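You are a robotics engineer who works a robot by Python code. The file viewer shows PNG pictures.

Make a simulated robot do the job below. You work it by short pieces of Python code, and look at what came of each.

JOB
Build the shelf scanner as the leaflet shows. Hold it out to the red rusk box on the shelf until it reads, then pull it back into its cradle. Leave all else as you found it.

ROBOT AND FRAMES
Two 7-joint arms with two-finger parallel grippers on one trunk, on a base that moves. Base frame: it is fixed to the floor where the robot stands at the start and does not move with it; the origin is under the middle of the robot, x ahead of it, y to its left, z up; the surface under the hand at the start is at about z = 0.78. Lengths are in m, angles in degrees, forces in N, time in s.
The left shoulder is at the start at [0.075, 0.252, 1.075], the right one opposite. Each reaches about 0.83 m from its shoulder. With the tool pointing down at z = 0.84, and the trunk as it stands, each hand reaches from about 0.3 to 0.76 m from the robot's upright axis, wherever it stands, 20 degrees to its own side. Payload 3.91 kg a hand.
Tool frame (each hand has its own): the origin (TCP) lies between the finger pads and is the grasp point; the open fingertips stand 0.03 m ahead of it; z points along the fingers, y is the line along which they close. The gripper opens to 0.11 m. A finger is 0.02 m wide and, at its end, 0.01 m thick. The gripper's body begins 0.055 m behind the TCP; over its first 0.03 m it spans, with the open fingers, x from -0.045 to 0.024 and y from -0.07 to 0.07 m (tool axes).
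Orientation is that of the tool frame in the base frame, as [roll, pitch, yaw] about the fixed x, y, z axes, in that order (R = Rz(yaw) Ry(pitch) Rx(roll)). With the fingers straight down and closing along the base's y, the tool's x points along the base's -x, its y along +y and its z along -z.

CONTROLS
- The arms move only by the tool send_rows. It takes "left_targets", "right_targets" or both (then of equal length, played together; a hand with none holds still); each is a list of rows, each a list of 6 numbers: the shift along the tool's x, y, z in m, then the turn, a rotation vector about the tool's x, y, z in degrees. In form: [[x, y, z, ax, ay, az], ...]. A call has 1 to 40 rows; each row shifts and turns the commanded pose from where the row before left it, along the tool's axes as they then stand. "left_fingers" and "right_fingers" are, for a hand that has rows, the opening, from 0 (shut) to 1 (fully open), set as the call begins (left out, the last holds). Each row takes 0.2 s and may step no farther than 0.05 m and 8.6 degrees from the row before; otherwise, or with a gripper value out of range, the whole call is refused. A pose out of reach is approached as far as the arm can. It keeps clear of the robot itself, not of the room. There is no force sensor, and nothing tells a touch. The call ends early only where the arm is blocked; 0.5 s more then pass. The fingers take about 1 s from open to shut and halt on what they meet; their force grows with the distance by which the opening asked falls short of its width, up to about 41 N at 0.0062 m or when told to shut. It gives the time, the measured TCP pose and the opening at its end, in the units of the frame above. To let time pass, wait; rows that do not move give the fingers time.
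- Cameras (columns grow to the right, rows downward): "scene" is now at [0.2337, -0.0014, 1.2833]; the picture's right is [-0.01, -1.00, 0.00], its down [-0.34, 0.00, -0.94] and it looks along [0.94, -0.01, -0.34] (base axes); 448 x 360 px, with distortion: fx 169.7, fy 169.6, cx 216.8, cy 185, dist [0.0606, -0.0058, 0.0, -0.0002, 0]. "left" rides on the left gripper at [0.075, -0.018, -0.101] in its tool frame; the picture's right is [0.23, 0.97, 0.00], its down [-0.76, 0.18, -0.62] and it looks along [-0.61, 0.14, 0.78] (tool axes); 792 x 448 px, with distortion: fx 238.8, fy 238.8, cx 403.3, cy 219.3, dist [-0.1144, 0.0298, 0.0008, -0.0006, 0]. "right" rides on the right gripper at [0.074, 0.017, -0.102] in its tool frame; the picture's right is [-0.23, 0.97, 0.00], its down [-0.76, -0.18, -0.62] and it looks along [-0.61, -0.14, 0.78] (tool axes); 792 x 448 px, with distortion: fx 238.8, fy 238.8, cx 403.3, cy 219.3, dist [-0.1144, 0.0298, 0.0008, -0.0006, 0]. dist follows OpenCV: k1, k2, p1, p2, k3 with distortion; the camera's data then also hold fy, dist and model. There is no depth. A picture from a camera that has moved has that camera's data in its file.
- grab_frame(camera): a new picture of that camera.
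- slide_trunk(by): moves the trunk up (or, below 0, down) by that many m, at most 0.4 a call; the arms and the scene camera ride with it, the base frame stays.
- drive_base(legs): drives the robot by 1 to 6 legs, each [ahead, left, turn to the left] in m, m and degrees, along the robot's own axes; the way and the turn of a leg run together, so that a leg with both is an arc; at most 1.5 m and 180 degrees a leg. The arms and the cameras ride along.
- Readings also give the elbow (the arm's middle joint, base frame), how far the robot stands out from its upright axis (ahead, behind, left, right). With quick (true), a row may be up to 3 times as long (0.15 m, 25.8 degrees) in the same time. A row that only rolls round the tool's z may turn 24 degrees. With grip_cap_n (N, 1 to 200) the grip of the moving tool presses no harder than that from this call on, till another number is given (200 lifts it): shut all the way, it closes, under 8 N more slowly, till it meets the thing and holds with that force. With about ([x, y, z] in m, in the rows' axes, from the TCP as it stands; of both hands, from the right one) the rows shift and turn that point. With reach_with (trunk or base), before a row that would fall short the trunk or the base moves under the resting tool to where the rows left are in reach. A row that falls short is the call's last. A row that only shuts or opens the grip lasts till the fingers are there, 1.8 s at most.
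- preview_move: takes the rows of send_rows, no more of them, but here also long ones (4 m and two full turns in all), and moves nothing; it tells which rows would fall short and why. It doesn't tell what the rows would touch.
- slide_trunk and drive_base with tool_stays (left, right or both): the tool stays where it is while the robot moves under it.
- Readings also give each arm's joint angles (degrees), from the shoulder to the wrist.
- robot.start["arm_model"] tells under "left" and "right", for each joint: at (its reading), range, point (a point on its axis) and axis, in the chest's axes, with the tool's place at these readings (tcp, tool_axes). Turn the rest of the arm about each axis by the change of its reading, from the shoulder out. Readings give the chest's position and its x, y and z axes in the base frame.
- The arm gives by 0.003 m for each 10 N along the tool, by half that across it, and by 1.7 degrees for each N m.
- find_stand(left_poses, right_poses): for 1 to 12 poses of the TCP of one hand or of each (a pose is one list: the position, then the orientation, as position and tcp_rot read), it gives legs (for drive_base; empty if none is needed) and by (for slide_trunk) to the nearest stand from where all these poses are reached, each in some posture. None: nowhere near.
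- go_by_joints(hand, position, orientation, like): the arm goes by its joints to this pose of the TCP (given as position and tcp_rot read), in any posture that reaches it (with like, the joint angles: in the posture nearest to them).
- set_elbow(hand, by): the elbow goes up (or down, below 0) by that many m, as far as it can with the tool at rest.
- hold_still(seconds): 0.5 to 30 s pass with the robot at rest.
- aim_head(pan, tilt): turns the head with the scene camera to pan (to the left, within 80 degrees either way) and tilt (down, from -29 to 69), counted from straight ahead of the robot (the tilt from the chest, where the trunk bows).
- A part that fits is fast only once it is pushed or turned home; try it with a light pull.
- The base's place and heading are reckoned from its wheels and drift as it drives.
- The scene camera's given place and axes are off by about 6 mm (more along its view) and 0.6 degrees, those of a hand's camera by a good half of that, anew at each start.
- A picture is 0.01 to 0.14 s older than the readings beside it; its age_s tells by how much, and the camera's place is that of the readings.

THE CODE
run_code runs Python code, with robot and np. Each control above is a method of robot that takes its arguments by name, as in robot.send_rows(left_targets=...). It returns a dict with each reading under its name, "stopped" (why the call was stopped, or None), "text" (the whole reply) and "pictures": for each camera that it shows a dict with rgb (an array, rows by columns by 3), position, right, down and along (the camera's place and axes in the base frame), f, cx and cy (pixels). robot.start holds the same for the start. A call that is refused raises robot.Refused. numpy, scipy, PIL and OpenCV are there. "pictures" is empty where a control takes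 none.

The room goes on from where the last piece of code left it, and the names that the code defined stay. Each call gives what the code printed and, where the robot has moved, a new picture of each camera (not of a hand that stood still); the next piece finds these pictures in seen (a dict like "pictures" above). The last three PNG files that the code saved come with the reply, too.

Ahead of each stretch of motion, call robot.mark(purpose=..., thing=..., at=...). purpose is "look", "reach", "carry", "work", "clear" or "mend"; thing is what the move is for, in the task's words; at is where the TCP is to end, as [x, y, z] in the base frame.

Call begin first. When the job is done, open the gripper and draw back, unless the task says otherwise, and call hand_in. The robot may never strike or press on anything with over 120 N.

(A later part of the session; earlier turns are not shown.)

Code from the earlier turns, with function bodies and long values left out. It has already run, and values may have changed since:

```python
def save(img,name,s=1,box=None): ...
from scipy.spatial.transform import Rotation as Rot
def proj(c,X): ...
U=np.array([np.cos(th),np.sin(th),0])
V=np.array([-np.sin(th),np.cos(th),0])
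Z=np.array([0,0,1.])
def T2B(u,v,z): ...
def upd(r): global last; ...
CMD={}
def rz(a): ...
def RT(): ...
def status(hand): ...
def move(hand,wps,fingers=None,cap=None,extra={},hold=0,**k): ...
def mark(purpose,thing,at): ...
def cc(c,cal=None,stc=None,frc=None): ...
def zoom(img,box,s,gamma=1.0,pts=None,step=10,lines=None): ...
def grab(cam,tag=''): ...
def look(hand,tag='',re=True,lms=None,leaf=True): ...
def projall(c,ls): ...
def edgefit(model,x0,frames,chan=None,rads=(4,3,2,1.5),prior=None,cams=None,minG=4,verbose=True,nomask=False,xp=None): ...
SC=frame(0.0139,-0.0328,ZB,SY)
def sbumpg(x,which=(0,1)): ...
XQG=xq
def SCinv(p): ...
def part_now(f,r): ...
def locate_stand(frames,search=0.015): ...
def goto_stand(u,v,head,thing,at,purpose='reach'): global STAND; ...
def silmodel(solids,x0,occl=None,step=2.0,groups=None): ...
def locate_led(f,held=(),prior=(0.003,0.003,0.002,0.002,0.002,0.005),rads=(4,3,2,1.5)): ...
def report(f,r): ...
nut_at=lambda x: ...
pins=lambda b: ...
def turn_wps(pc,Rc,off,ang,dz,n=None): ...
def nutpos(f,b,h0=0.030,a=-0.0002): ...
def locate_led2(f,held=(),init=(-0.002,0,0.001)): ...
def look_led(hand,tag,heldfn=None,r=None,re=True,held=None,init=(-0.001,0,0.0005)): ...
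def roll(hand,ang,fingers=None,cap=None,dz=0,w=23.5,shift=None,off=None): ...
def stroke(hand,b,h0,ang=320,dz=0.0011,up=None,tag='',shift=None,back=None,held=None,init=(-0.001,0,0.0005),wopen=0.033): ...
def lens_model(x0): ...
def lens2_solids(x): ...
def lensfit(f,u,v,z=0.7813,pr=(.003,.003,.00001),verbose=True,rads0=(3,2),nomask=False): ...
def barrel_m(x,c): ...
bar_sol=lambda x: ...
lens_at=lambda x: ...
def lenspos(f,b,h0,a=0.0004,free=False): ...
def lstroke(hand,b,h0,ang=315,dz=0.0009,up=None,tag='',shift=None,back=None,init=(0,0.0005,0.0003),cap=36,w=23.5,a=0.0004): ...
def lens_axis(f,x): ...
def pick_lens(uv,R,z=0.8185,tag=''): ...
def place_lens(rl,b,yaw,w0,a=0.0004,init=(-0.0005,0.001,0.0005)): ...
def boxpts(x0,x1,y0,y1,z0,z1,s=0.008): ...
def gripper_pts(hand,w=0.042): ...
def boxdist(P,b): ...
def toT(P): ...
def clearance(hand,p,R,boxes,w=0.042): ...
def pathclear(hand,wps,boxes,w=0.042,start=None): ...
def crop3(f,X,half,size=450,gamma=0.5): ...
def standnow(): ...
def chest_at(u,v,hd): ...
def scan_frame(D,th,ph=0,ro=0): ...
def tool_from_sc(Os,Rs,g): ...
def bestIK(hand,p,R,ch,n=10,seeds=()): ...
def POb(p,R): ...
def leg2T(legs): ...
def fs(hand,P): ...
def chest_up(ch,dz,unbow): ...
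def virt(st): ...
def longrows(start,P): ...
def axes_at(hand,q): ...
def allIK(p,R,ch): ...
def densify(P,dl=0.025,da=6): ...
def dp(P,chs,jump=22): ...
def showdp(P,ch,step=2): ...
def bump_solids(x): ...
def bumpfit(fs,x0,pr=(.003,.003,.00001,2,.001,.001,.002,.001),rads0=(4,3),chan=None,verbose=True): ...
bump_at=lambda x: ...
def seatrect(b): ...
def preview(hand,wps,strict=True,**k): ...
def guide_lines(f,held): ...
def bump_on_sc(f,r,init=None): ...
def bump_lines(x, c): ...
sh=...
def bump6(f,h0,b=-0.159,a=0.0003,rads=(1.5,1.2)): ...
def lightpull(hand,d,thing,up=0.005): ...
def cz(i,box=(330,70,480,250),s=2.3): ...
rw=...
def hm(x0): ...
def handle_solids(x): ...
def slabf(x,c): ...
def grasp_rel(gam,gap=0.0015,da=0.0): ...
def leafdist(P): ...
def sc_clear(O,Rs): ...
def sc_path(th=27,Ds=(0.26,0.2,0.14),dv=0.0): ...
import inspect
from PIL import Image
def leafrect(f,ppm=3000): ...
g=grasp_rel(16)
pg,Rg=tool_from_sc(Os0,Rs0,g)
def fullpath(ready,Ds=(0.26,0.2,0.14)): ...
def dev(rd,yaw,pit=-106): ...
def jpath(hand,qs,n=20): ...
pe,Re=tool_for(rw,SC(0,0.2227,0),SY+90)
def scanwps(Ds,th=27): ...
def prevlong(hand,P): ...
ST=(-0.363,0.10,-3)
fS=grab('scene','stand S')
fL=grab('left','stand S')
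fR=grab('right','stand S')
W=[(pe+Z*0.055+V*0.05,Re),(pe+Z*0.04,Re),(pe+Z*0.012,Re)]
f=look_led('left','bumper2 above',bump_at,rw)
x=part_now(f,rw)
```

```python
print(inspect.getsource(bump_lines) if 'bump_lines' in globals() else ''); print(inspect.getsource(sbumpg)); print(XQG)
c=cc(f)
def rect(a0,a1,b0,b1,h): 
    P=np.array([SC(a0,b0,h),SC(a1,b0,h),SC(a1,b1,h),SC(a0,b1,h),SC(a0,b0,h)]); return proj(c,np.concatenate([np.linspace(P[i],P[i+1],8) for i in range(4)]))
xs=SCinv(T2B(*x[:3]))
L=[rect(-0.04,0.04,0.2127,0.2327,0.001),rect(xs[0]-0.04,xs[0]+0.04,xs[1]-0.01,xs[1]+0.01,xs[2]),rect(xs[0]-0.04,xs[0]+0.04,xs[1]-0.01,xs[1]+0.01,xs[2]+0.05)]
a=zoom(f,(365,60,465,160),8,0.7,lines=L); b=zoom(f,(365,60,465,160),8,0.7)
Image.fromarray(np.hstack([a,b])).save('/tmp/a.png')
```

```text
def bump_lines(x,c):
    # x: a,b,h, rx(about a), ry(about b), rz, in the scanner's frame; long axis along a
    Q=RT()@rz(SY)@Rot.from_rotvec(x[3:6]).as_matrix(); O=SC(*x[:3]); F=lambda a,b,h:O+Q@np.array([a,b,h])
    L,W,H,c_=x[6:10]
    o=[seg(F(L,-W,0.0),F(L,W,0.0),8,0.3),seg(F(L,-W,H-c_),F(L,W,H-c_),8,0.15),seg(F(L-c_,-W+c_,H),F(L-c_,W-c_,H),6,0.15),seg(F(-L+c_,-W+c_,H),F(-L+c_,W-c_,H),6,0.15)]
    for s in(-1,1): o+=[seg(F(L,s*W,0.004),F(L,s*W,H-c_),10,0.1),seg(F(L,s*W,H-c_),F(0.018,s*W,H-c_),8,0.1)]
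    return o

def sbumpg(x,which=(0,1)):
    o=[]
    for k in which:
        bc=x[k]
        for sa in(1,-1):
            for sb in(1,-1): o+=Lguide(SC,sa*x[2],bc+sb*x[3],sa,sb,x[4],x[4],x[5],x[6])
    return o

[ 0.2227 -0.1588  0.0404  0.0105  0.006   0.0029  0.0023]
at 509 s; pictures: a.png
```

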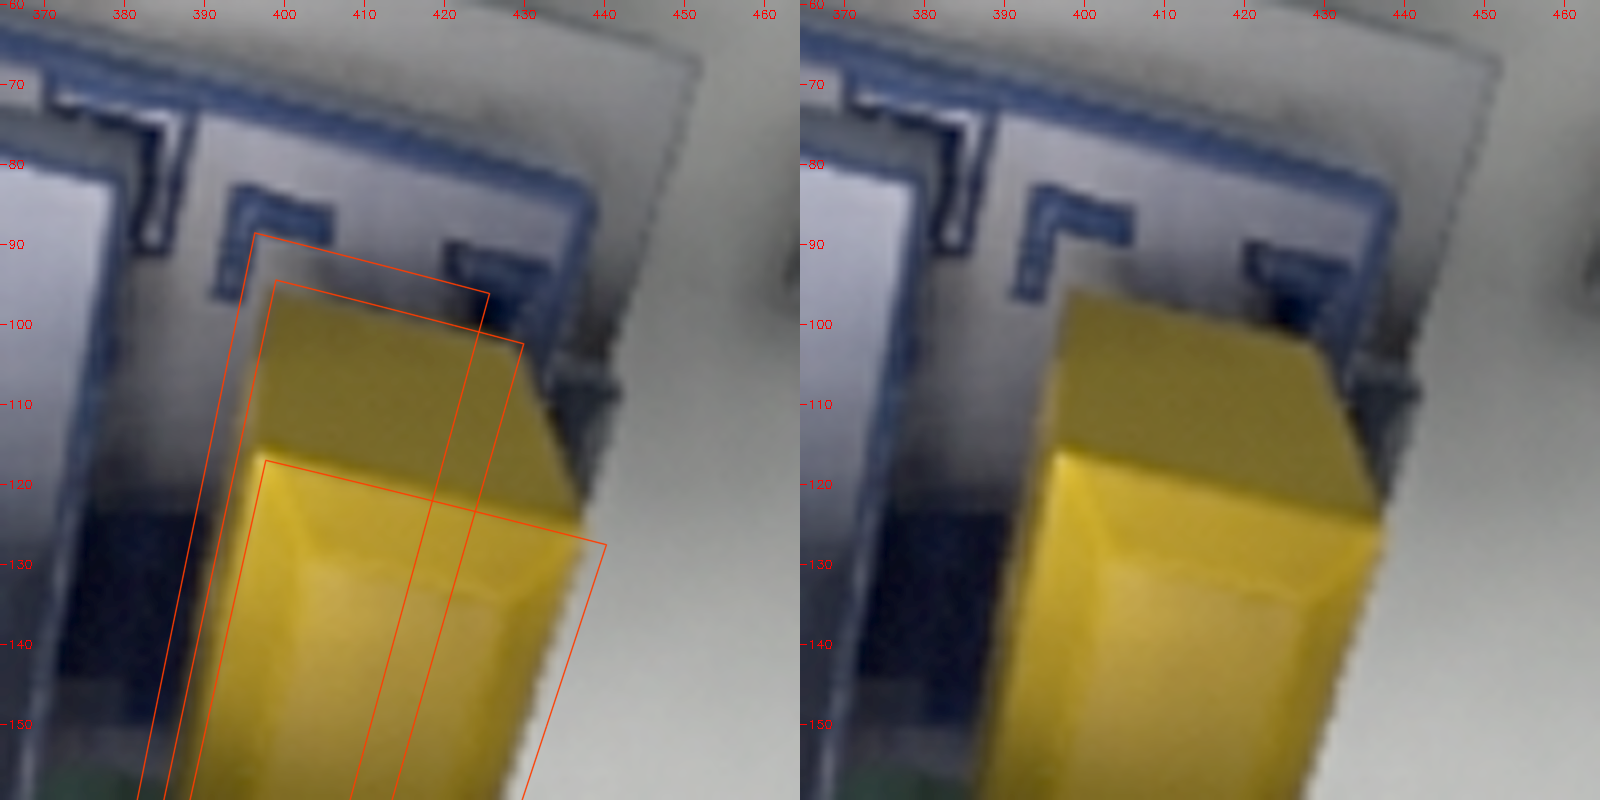

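```python
print(sh)
def bump6b(f,x0,rads=(2.5,1.5,1.2),pr=(.001,.001,.0007,.005,.01,.005)):
    x=edgefit(bump_lines,np.r_[x0,0,0,np.pi,sh],[f],prior=list(pr)+[1e-5]*4,rads=rads,verbose=False,nomask=True)
    Q=Rot.from_rotvec(x[3:6]).as_matrix()@rz(180)
    print('  BUMPER',np.round(x[:3]*1e3,1),np.round(np.degrees(Rot.from_matrix(Q).as_rotvec()),2)); return x
xb=bump6b(f,xs)
held=bump_at(x)
xg=edgefit(silmodel(lambda y:sbumpg2(y),None,occl=list(held)) if False else (lambda y,c:[l+RT()@np.array([y[0],y[1],0]) for l in GL]),[0,0],[f],prior=[.001,.001],rads=(1.5,1.2),nomask=True) if (GL:=guide_lines(f,held)) else None
a=zoom(f,(365,60,465,160),8,0.7,lines=projall(c,bump_lines(xb,c))+projall(c,GL)); b=zoom(f,(350,120,470,240),800/120,0.7,lines=projall(c,bump_lines(xb,c)))
Image.fromarray(np.hstack([a,b])).save('/tmp/a.png')
```

```text
[0.0398 0.01   0.0508 0.004 ]
  BUMPER [  1.1 224.4  12.8] [-0.3   0.13  0.4 ]
fit [-0.      0.0007] n [130] med px 0.16
at 509 s; pictures: a.png
```

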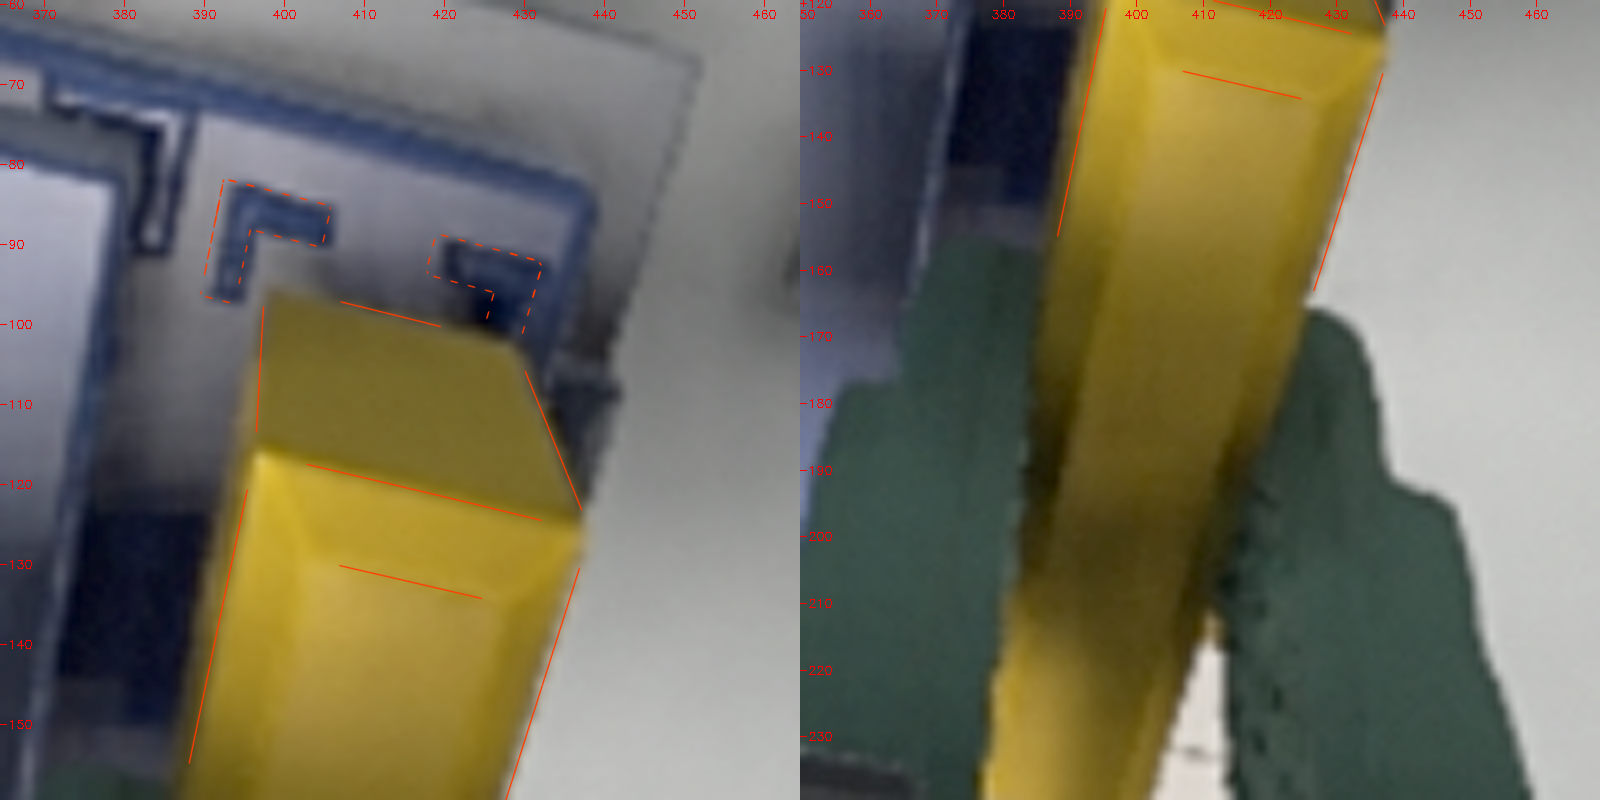

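```python
def bcheck(tag,h0):
    f=look_led('left',tag,bump_at,rw); x=part_now(f,rw); xs=SCinv(T2B(*x[:3]))
    xb=bump6b(f,xs+[0.0001,-0.0005,0.0004]); GL=guide_lines(f,bump_at(x))
    xg=edgefit(lambda y,c:[l+RT()@np.array([y[0],y[1],0]) for l in GL],[0,0.0005],[f],prior=[.001,.001],rads=(1.5,1.2),nomask=True)
    c=cc(f); print('  bumper - seat mm',np.round((xb[:2]-xg-[0,0.2227])*1e3,1))
    a=zoom(f,(365,60,465,160),8,0.7); b=zoom(f,(300,40,520,260),800/220,0.7,step=20)
    Image.fromarray(np.hstack([a,b])).save('/tmp/a.png'); return f,xb,xg
p,R=CMD['left']
move('left',[(p-U*0.0011-V*0.001-Z*0.007,rz(-0.4)@R)],v=0.006)
f,xb,xg=bcheck('bumper2 low',0.005)
```

```text
left T [0.0181 0.1892 0.9916] err mm [ 1.  -1.7  1.6] deg [ 0.05 -0.09 -0.44] grip 0.0184 q [99.6, 34.0, -80.3, 123.7, 84.2, -98.0, 90.7] elbow [-0.    0.49  1.14] t 509.4
  pic 208 bumper2 low [0.018  0.1894 0.9908] vs cmd [ 0.9 -1.4  0.8] [ 0.01 -0.12 -0.48]
Traceback (most recent call last):
  File "code132", line 4, in locate_led2
    return locate_led(f,held)
  File "code110", line 10, in locate_led
    c=cc(f); o=c['position']; l0=led_lines(c,held); A=np.array(l0); piv=tool_of(f)[0]
                                 ~~~~~~~~~^^^^^^^^
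  File "code110", line 3, in led_lines
    ls=bar_lines(XBF,c)+bar_lines(XBN,c)
       ~~~~~~~~~^^^^^^^
  File "code75", line 12, in bar_lines
    b=(k-3.5)*x[7]; o+=rect(-x[8],x[8],b-x[8],b+x[8],x[6]+0.0003,3,F=F,trim=0.25)
                       ~~~~^^^^^^^^^^^^^^^^^^^^^^^^^^^^^^^^^^^^^^^^^^^^^^^^^^^^^^
TypeError: rect() got an unexpected keyword argument 'F'
at 509 s; pictures: scene, left
```

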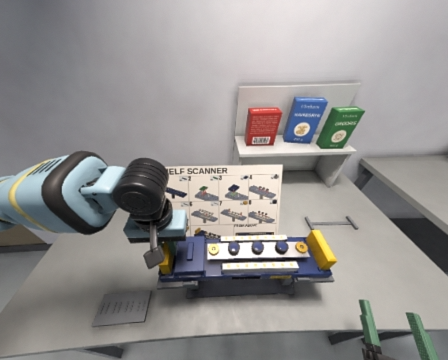

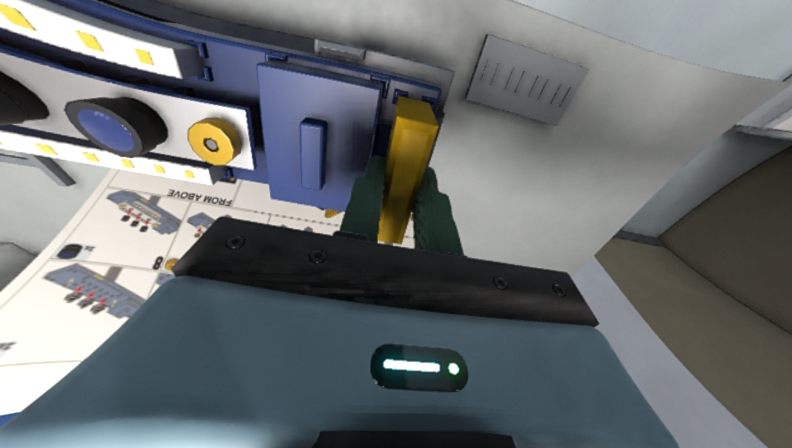

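```python
import linecache,re
src={k:''.join(v[2]) for k,v in linecache.cache.items() if k.startswith('code') and len(v)>2}
exec(re.search(r'(^|\n)def rect\(.*?(?=\n\S)',src['code21'],re.S).group(0))
f,xb,xg=bcheck('bumper2 low',0.005)
```

```text
pic 209 bumper2 low [0.018  0.1894 0.9908] vs cmd [ 0.9 -1.4  0.8] [ 0.01 -0.12 -0.48]
  locate_led 209 n 64 corr mm [-1.1  0.8 -0.4] deg [0.04 0.06 0.38]
  tool SC [  0.3 223.   60.9] vs cmd [-1.2 -0.6  0.9] [ 0.05 -0.06 -0.1 ]
  part SC [ -1.1 223.3   6.3] yaw 89.9 tilt [-0.07 -0.11]
  BUMPER [ -1.3 222.8   9.1] [-0.37 -0.11  0.26]
fit [0.     0.0007] n [105] med px 0.19
  bumper - seat mm [-1.3 -0.6]
at 509 s; pictures: a.png
```

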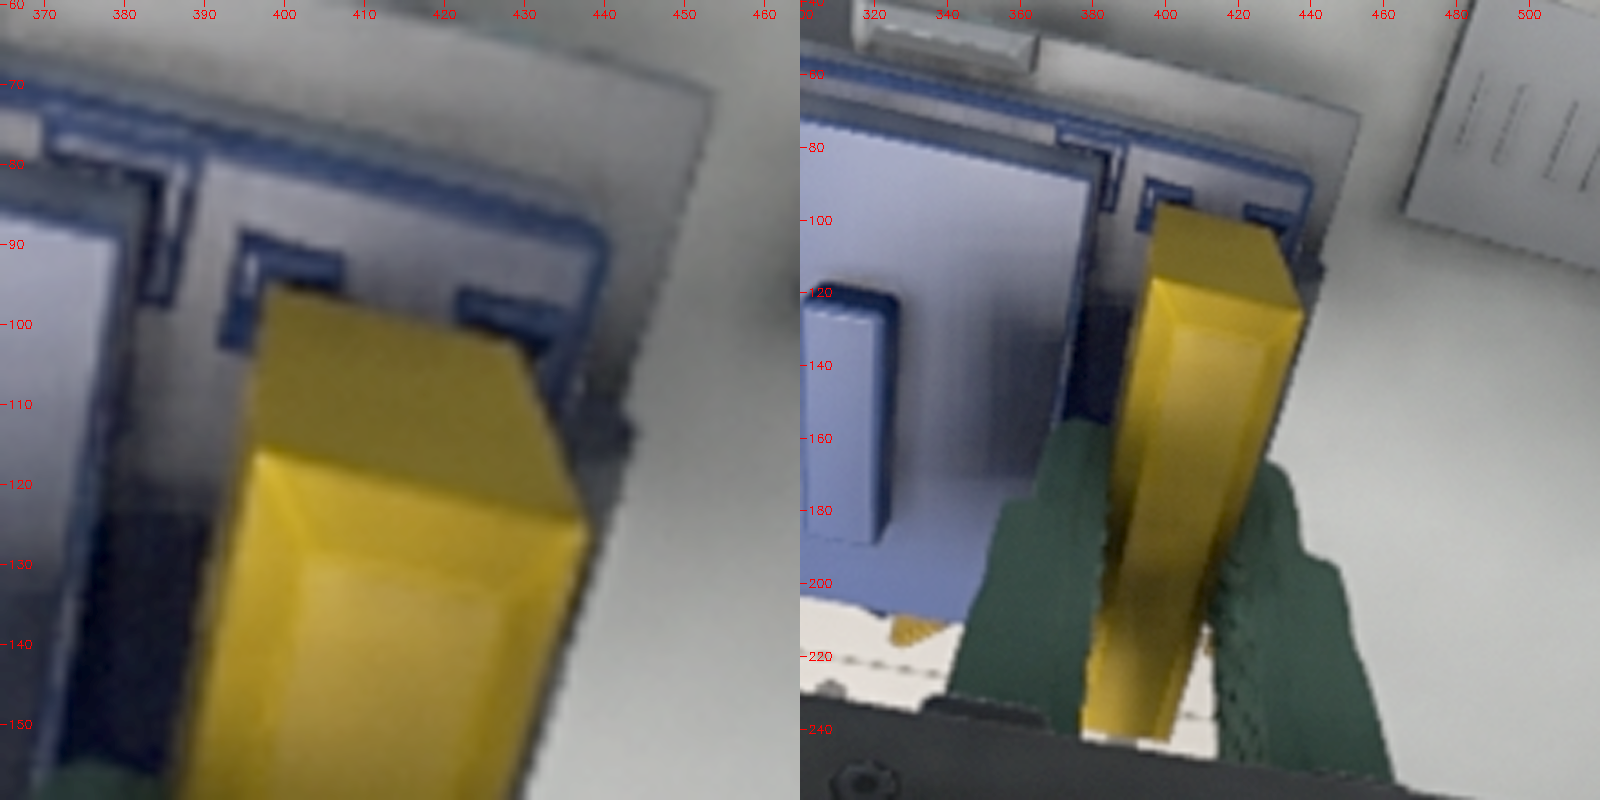

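```python
p,R=CMD['left']
p1=p+U*0.0009+V*0.0005
move('left',[(p1-Z*0.002,R),(p1-Z*0.0075,R)],v=0.003)
f,xb,xg=bcheck('bumper2 down',0.001)
```

```text
left T [0.0166 0.1897 0.9848] err mm [-0.2 -1.1  1.4] deg [ 0.11  0.07 -0.34] grip 0.0184 q [99.0, 34.1, -80.6, 123.5, 83.4, -97.7, 90.5] elbow [-0.    0.49  1.14] t 510.5
  pic 210 bumper2 down [0.0171 0.1896 0.9846] vs cmd [ 0.2 -1.1  1.2] [ 0.03  0.05 -0.34]
  locate_led 210 n 64 corr mm [0.5 0.8 0.9] deg [0.   0.01 0.33]
  tool SC [  1.  223.2  56. ] vs cmd [-0.2 -0.3  2.6] [ 0.03  0.06 -0.01]
  part SC [ -0.6 223.5   1.4] yaw 89.88 tilt [-0.01 -0.14]
  BUMPER [ -1.  222.9   4.3] [-0.05  0.01  0.19]
fit [0.     0.0006] n [98] med px 0.27
  bumper - seat mm [-1.  -0.5]
at 511 s; pictures: scene, left, a.png
```

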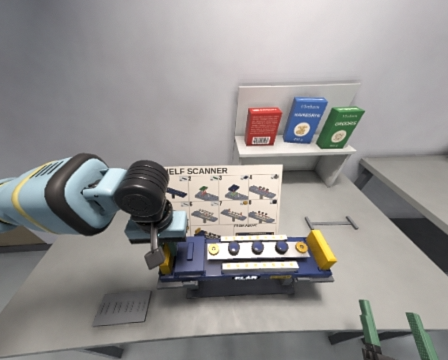

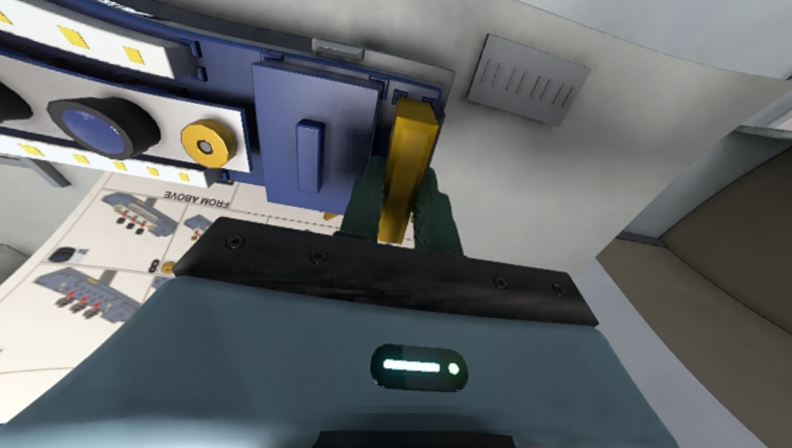

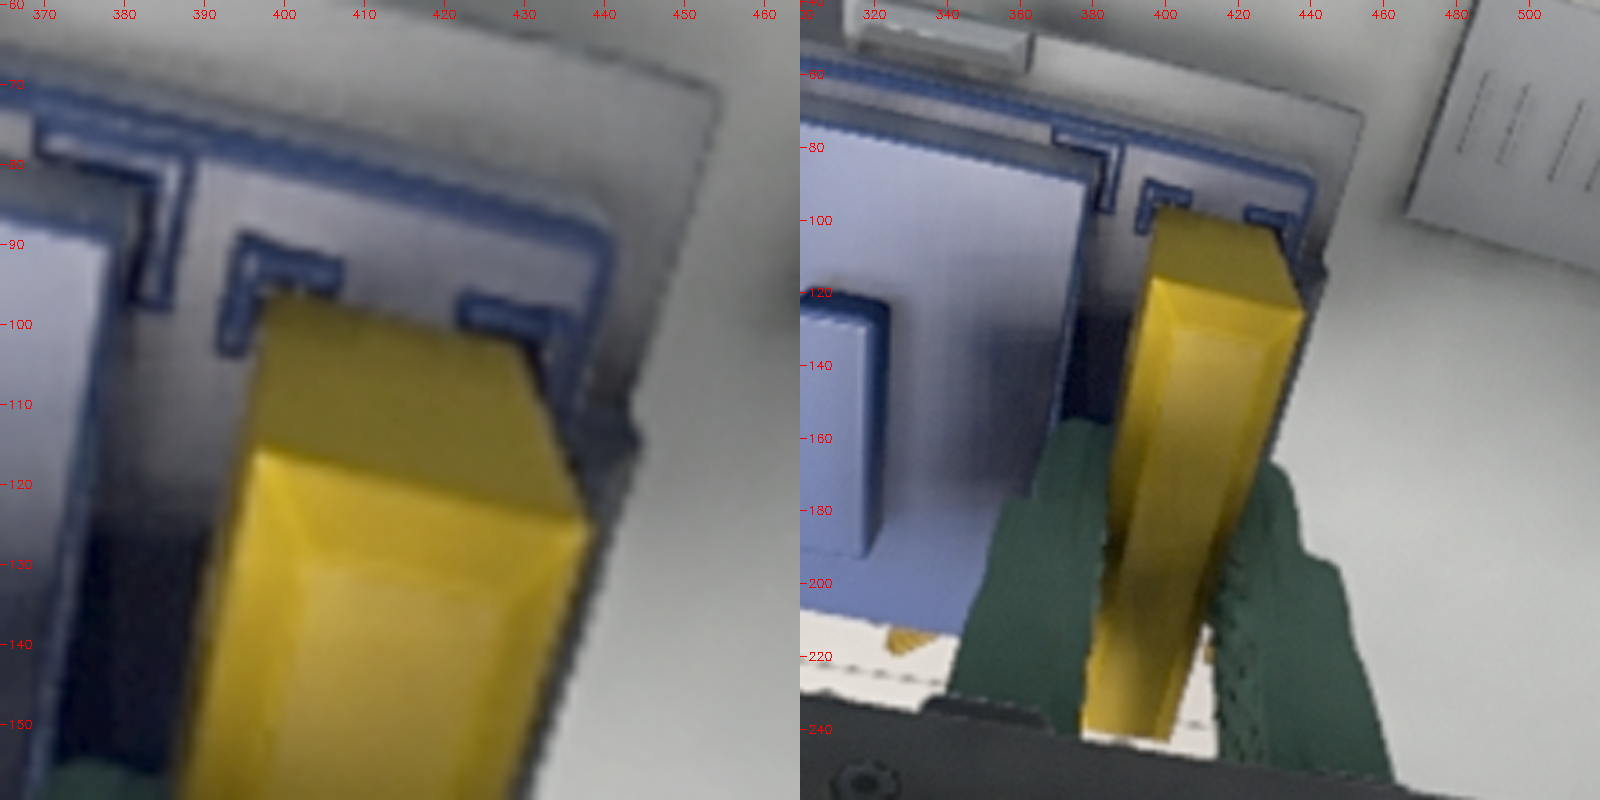

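```python
fs_=grab('scene','display lit'); fr_=grab('right','display lit')
a=zoom(fs_,(215,262,305,292),12,1.0,step=0); b=zoom(fr_,(0,200,180,290),6,1.0,step=0)
Image.fromarray(np.vstack([a,b])).save('/tmp/a.png')
```

```text
at 511 s; pictures: a.png
```

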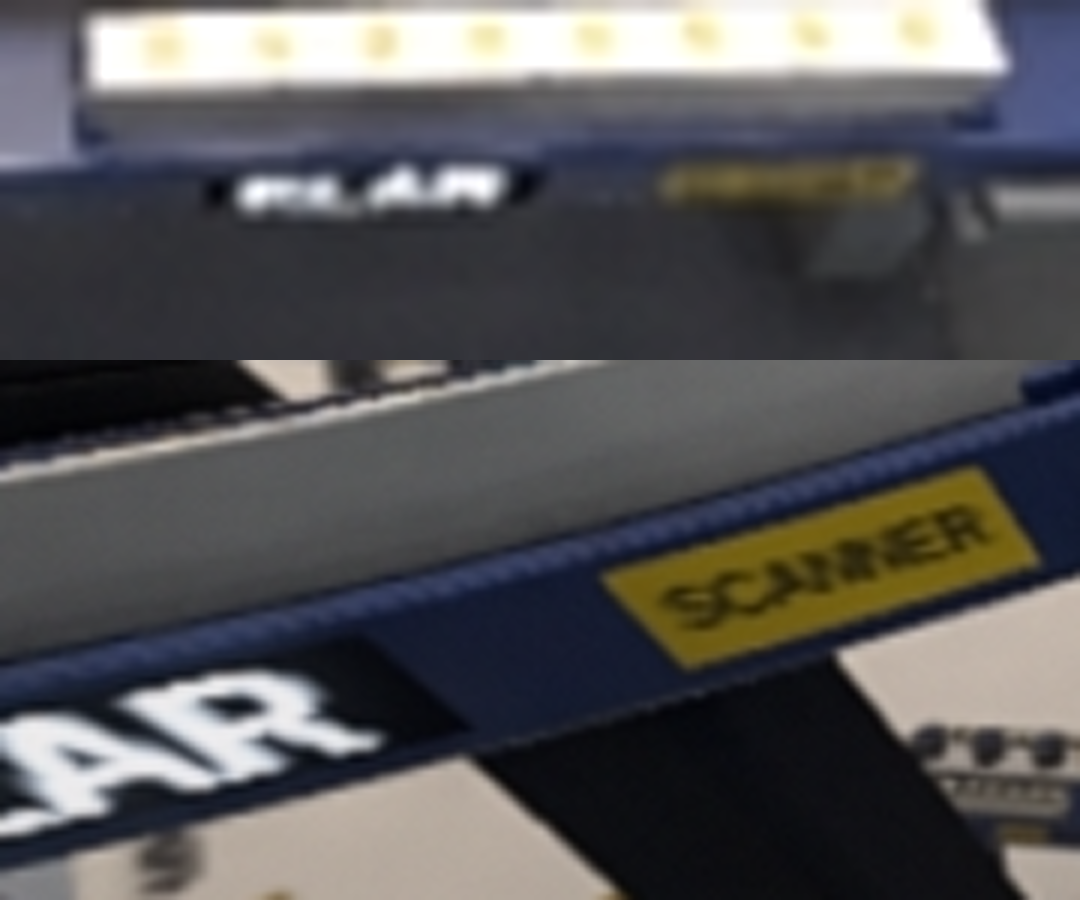

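```python
for k,s in src.items():
    if "bumper1 pushed 3" in s or "bumper1 firm pull" in s or "bumper1 down 3" in s: print('-----',k); print(s)
ks=sorted(src,key=lambda k:int(k[4:])); i=[j for j,k in enumerate(ks) if "bumper1 firm pull" in src[k]][-1]; print(src[ks[i+1]][:1500])
```

```text
----- code193
mark('mend','bumper: push it home again',pe1)
grip('left',0.0,cap=200)
qk=look_led('left','bumper1 regripped 2',bump_at,rq1,init=(0.0005,0,0.001)); x=bump6(qk,0.008,-0.158,-0.0004)
pe1,Re1=tool_for(rq1,SC(0.0002,-0.1587,0),SY-90)
move('left',[(pe1+Z*0.006,Re1,0.0005),(pe1-Z*0.002,Re1)],v=0.003,hold=1)
ql=look_led('left','bumper1 down 3',bump_at,rq1,re=False,init=(0.0005,0,0.0005)); x=bump6(ql,0.0012,SCinv(T2B(*part_now(ql,rq1)[:3]))[1])
rs2=look('right','bumper side down',re=False)
save(np.hstack([zoom(f,(640,120,760,240),6,0.5,step=0)[::-1,::-1] for f in (rs1,rs2)]),'p1.png')
----- code194
move('left',[(CMD['left'][0]+V*0.0006-Z*0.001,None,0.0),(CMD['left'][0]+V*0.0006-Z*0.0115,None)],v=0.004,hold=5)
qm=look_led('left','bumper1 pushed 3',bump_at,rq1,re=False,init=(0.0005,0,0.0005)); x=bump6(qm,0.001,-0.159)
rs3=look('right','bumper side pushed',re=False)
save(np.hstack([zoom(f,(640,120,760,240),6,0.5,step=0)[::-1,::-1] for f in (rs2,rs3)]),'p1.png')
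----- code195
mark('work','light pull on bumper',CMD['left'][0]+Z*0.018)
move('left',[(CMD['left'][0]+Z*0.0142-V*0.0008,None)],v=0.006)
ims=[]; 
for k in range(2):
    move('left',[(CMD['left'][0]+Z*0.002,None)],v=0.002)
    f=look('left','bumper1 firm pull',re=False); locate_led(f,bump_at(part_now(f,rq1)),prior=(0.003,0.003,0.004,0.01,0.002,0.005)); report(f,rq1)
    r_=grab('right','side'); ims.append(r_)
    if SCinv(T2B(*part_now(f,rq1)[:3]))[2]>0.0028: break
save(np.hstack([zoom(f,(630,120,750,240),4,0.5,step=0)[::-1,::-1] for f in [rs3]+ims]),'p1.png')
PARTS['q1']=bump_at(np.r_[B2T(SC(0.0003,-0.1592,0.001)),SY-90])
mark('clear','let go of bumper',CMD['left'][0]+Z*0.05)
move('left',[(CMD['left'][0]-Z*0.0042,None)],v=0.003)
grip('left',0.04,cap=36)
p0,R0=CMD['left']
w=[(p0+Z*0.065,R0,0.02),(T2B(0.0,0.05,1.065),ori(-145),0.05),(T2B(-0.02,0.29,1.06),ori(-100))]
preview('left',w)
move('left',w)
goto_stand(-0.30,0.33,-42,'far bumper',T2B(XQ2[0],XQ2[1],0.835))
s1=grab('scene','stand L2'); h1=grab('left','stand L2'); r1=grab('right','stand L2')
locate_stand([s1,h1,r1],search=0.025)
print(standnow()); status('left'); status('right')
at 511 s; pictures: none, as the robot has not moved
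```

```python
p,R=CMD['left']; pseat=p.copy()
mark('work','push second bumper home',p)
move('left',[(p+U*0.0002+V*0.0003-Z*0.0122,R)],v=0.004,hold=5)
f=look_led('left','bumper2 pushed',bump_at,rw,re=False)
a=zoom(f,(365,60,465,160),8,0.7); b=zoom(f,(300,40,520,260),800/220,0.7,step=20)
Image.fromarray(np.hstack([a,b])).save('/tmp/a.png')
```

```text
left T [0.0165 0.1896 0.9848] err mm [-0.3 -1.1 11. ] deg [-0.02  0.01 -0.23] grip 0.0184 q [98.8, 34.2, -80.5, 123.4, 83.2, -97.7, 90.3] elbow [-0.01  0.49  1.14] t 512.6
  pic 213 bumper2 pushed [0.0173 0.1894 0.9848] vs cmd [ 0.5 -1.3 11. ] [-0.08 -0.09 -0.26]
  locate_led 213 n 64 corr mm [0.3 1.3 1. ] deg [ 0.01 -0.05  0.3 ]
  tool SC [  1.  223.5  56.3] vs cmd [-0.2 -0.1 12.4] [-0.07 -0.14  0.04]
  part SC [ -0.4 223.7   1.7] yaw 89.92 tilt [-0.14 -0.07]
at 513 s; pictures: scene, a.png
```

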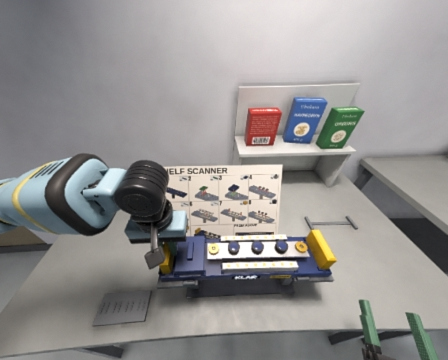

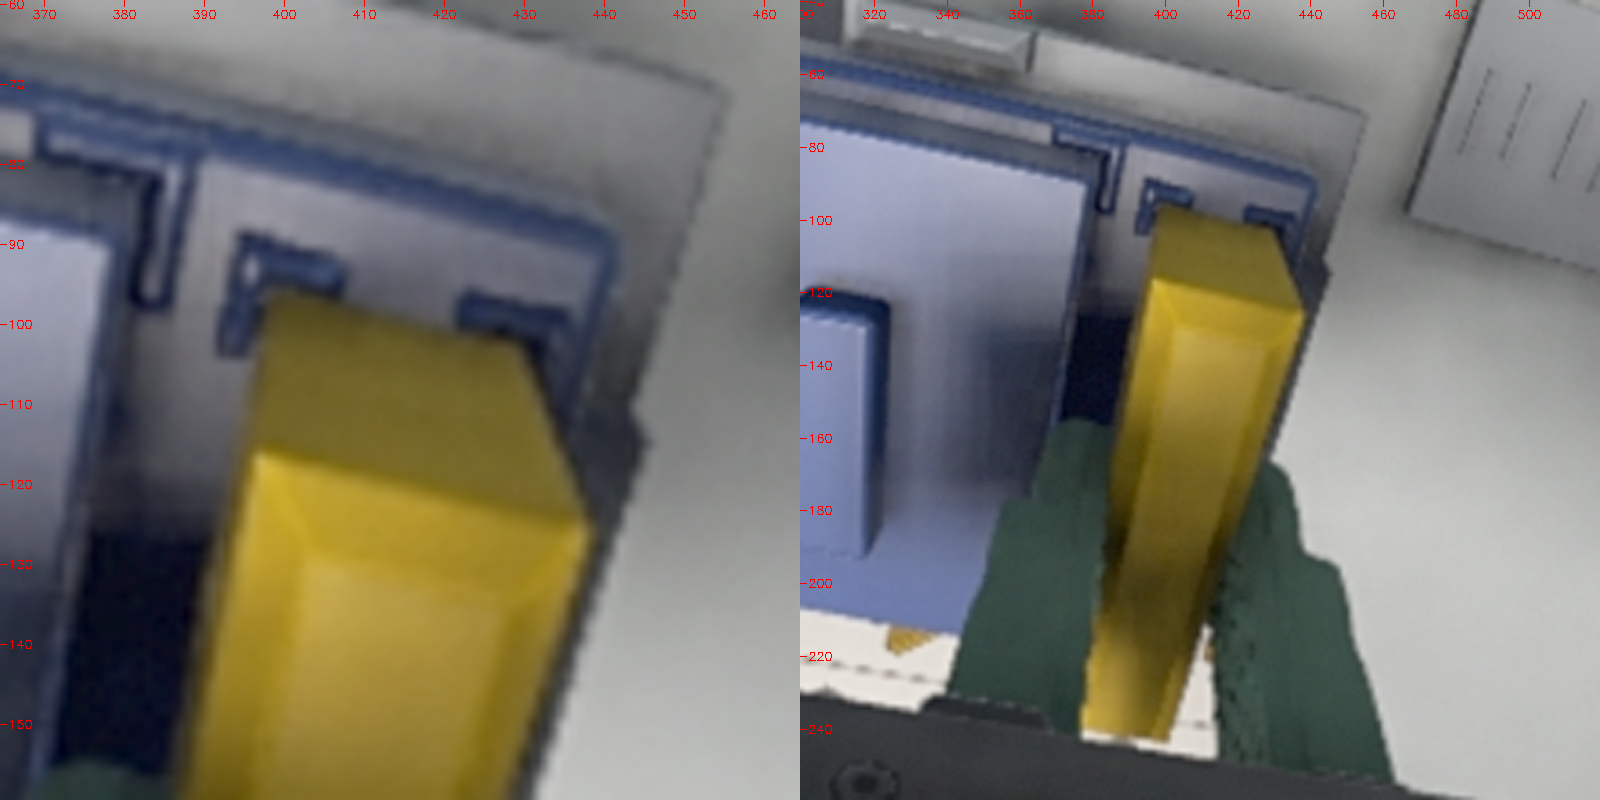

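```python
fpush=f
mark('work','light pull on second bumper',pseat+Z*0.004)
p,R=CMD['left']
move('left',[(p+Z*0.0148,R),(p+Z*0.0188,R)],v=0.005)
f=look('left','bumper2 firm pull',re=False); locate_led(f,bump_at(part_now(f,rw)),prior=(0.003,0.003,0.004,0.01,0.002,0.005)); report(f,rw)
a=zoom(fpush,(300,30,480,170),4.4,0.7,step=20); b=zoom(f,(300,30,480,170),4.4,0.7,step=20)
Image.fromarray(np.hstack([a,b])).save('/tmp/a.png')
```

```text
left T [0.0166 0.1887 0.9887] err mm [-0.2 -2.  -3.9] deg [-0.02  0.01 -0.33] grip 0.0184 q [99.3, 33.9, -80.1, 123.7, 83.9, -98.2, 90.7] elbow [-0.    0.49  1.14] t 514.1
  pic 214 bumper2 firm pull [0.0169 0.1885 0.989 ] vs cmd [ 0.1 -2.2 -3.7] [-0.03 -0.03 -0.35]
  locate_led 214 n 64 corr mm [-0.8  1.3  1.4] deg [ 0.03 -0.    0.25]
  tool SC [  0.5 222.6  60.4] vs cmd [-0.7 -1.  -2.3] [ 0.   -0.03 -0.1 ]
  part SC [ -1.  222.8   5.8] yaw 89.78 tilt [-0.04 -0.14]
at 514 s; pictures: scene, left, a.png
```

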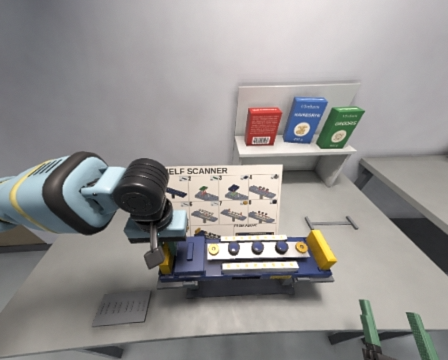

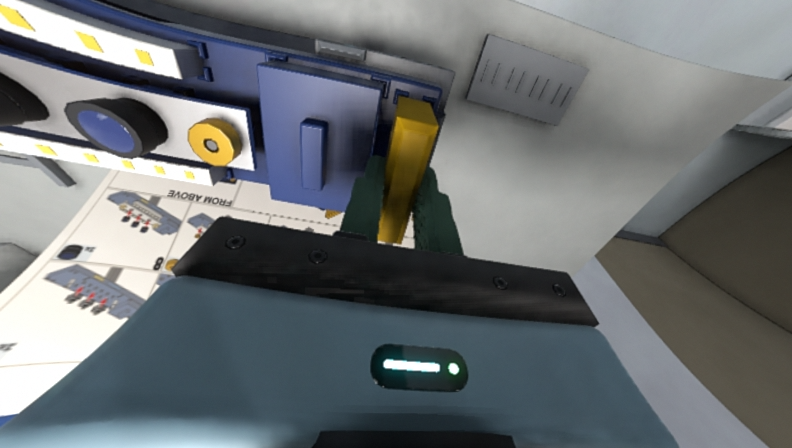

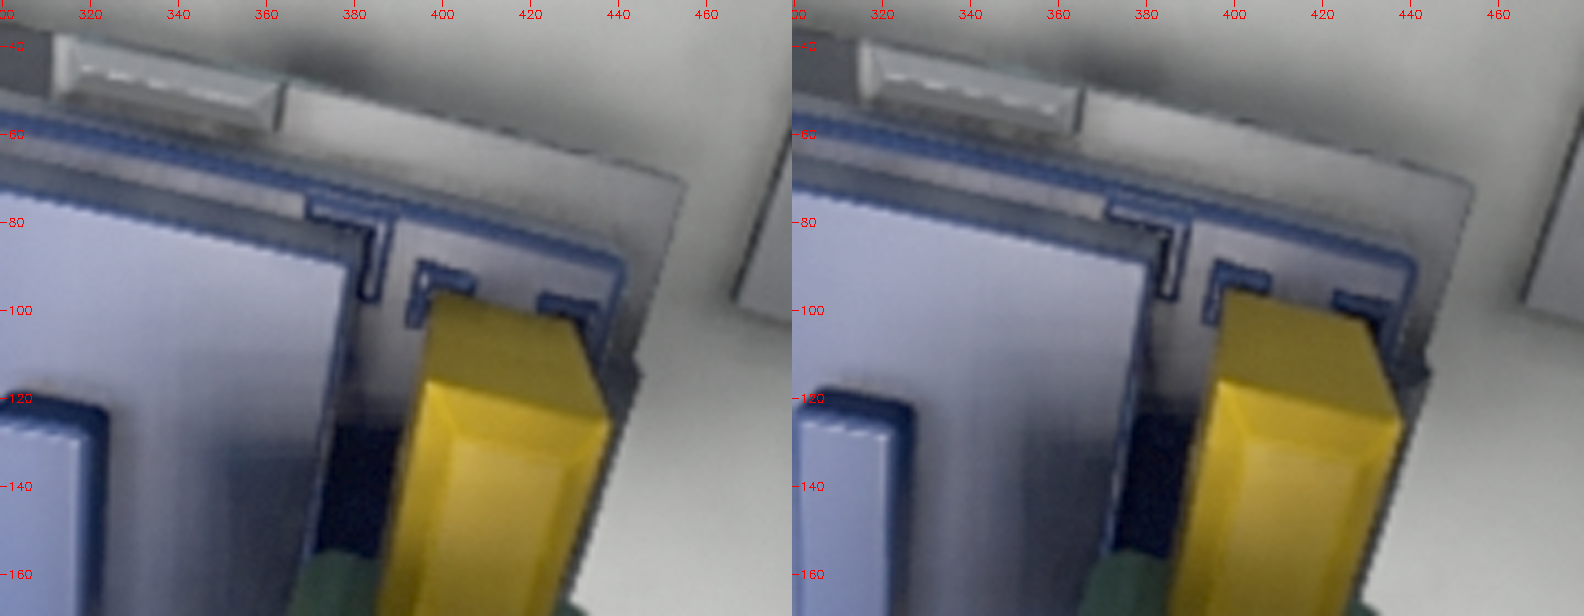

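```python
mark('mend','second bumper: push it home again',pseat)
p,R=CMD['left']; p1=p+U*0.0005+V*0.0006
move('left',[(p1-Z*0.001,R),(p1-Z*0.007,R)],v=0.003)
f=look_led('left','bumper2 down 2',bump_at,rw,re=False)
a=zoom(fpush,(380,75,450,125),11,0.7); b=zoom(f,(380,75,450,125),11,0.7)
Image.fromarray(np.hstack([a,b])).save('/tmp/a.png')
```

```text
left T [0.0168 0.1891 0.9862] err mm [-0.5 -2.2  0.6] deg [-0.02 -0.09 -0.33] grip 0.0184 q [98.7, 34.2, -80.4, 123.7, 83.2, -97.8, 90.4] elbow [-0.    0.49  1.14] t 515.0
  pic 215 bumper2 down 2 [0.0165 0.1896 0.9853] vs cmd [-0.8 -1.7 -0.3] [-0.01 -0.15 -0.34]
  locate_led 215 n 64 corr mm [0.9 1.5 0.2] deg [0.   0.01 0.24]
  tool SC [  0.7 223.9  56. ] vs cmd [-0.9 -0.2  0.4] [-0.01 -0.13 -0.1 ]
  part SC [ -0.7 224.1   1.4] yaw 89.78 tilt [-0.14 -0.13]
at 515 s; pictures: scene, left, a.png
```

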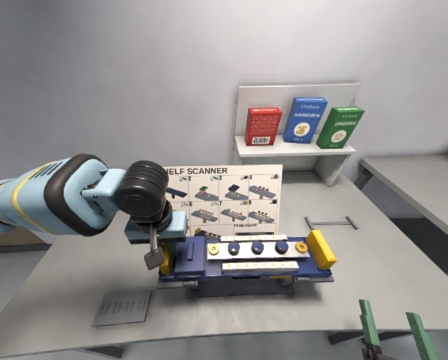

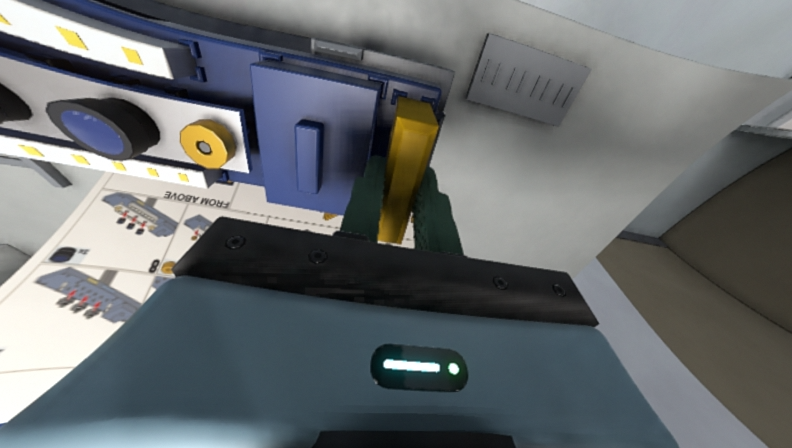

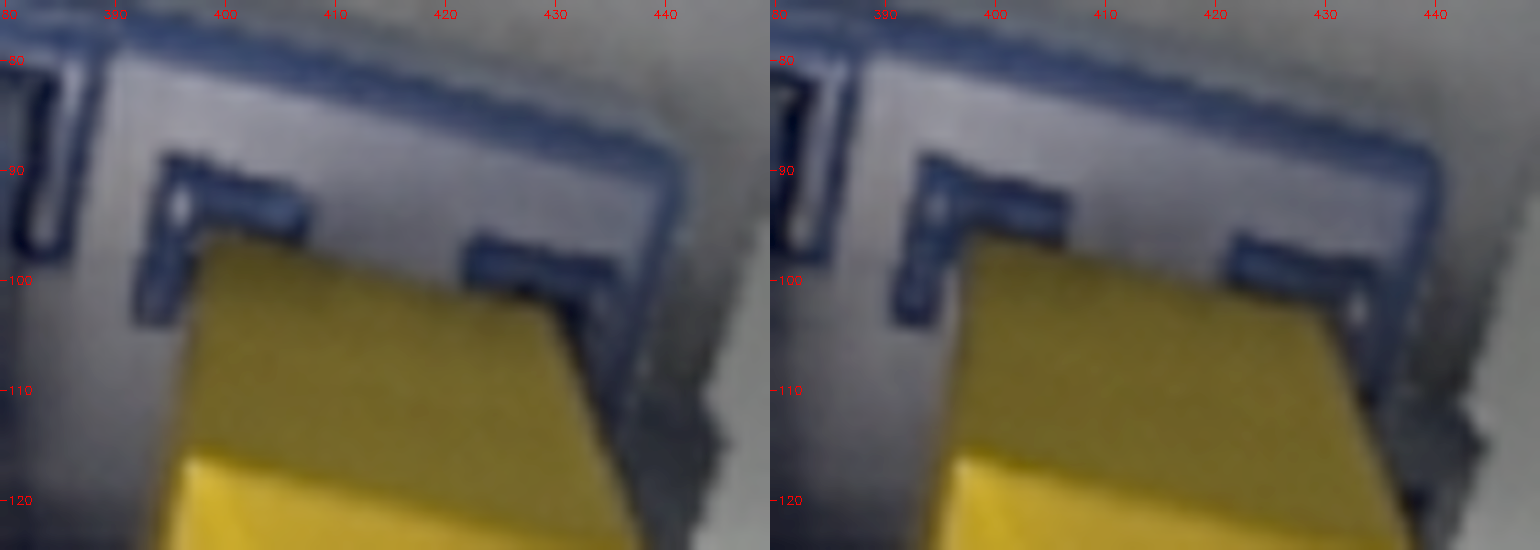

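```python
upd(robot.hold_still(seconds=0.5)); status('left')
fs_=grab('scene','display?'); fr_=grab('right','display?')
a=zoom(fs_,(215,262,305,292),12,1.0,step=0); b=zoom(fr_,(0,200,180,290),6,1.0,step=0)
Image.fromarray(np.vstack([a,b])).save('/tmp/a.png')
```

```text
left T [0.017  0.189  0.9862] err mm [-0.3 -2.3  0.6] deg [-0.02 -0.09 -0.33] grip 0.0184 q [98.7, 34.2, -80.4, 123.6, 83.2, -97.9, 90.4] elbow [-0.    0.49  1.14] t 515.5
at 516 s; pictures: scene, a.png
```

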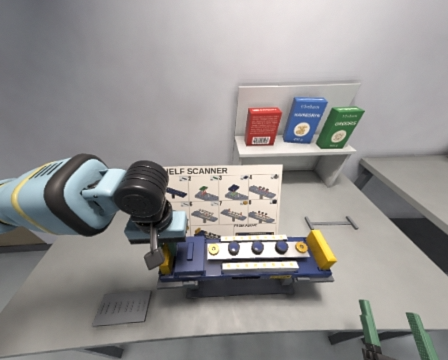

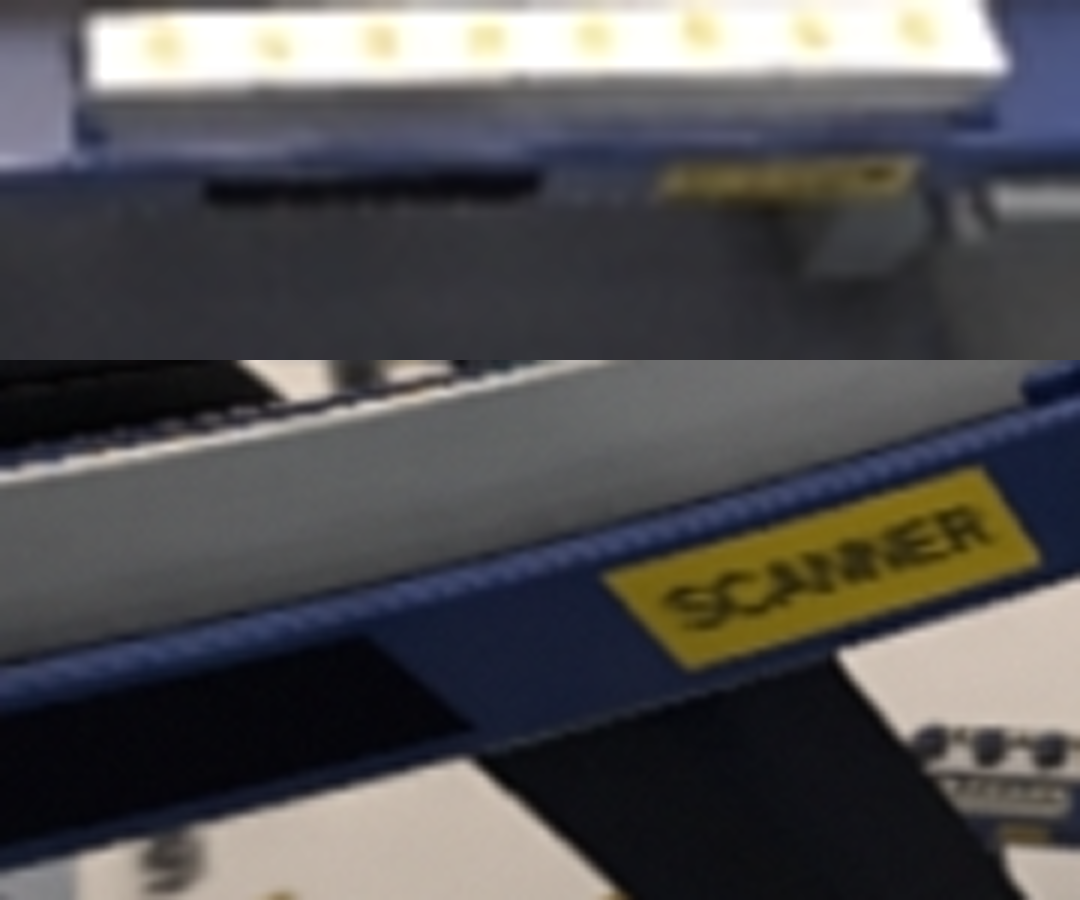

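```python
def disp(tag,extra=None):
    fs_=grab('scene',tag); a=zoom(fs_,(215,262,305,292),8,1.0,step=0); print('  display max',fs_['rgb'][275:281,234:259].max(), fs_['rgb'][275:281,234:259].mean().round())
    return a
p,R=CMD['left']
move('left',[(p-V*0.0004-Z*0.0025,R)],v=0.003,hold=1)
f=look_led('left','bumper2 pressed 15',bump_at,rw,re=False); d_=disp('display 15')
a=zoom(fpush,(380,75,450,125),11,0.7); b=zoom(f,(380,75,450,125),11,0.7)
Image.fromarray(np.hstack([a,b])).save('/tmp/a.png')
```

```text
left T [0.0171 0.189  0.9861] err mm [-0.2 -1.9  3. ] deg [-0.02  0.01 -0.33] grip 0.0184 q [98.7, 34.1, -80.4, 123.4, 83.2, -97.9, 90.2] elbow [-0.    0.49  1.14] t 516.0
  pic 218 bumper2 pressed 15 [0.0167 0.1895 0.9853] vs cmd [-0.6 -1.4  2.1] [ 0.01 -0.07 -0.33]
  locate_led 218 n 64 corr mm [0.9 1.5 0.2] deg [ 0.01 -0.    0.22]
  tool SC [  0.9 223.8  55.9] vs cmd [-0.7  0.   2.8] [ 0.02 -0.08 -0.11]
  part SC [ -0.5 224.1   1.3] yaw 89.78 tilt [-0.09 -0.16]
  display max 78 39.0
at 516 s; pictures: scene, a.png
```

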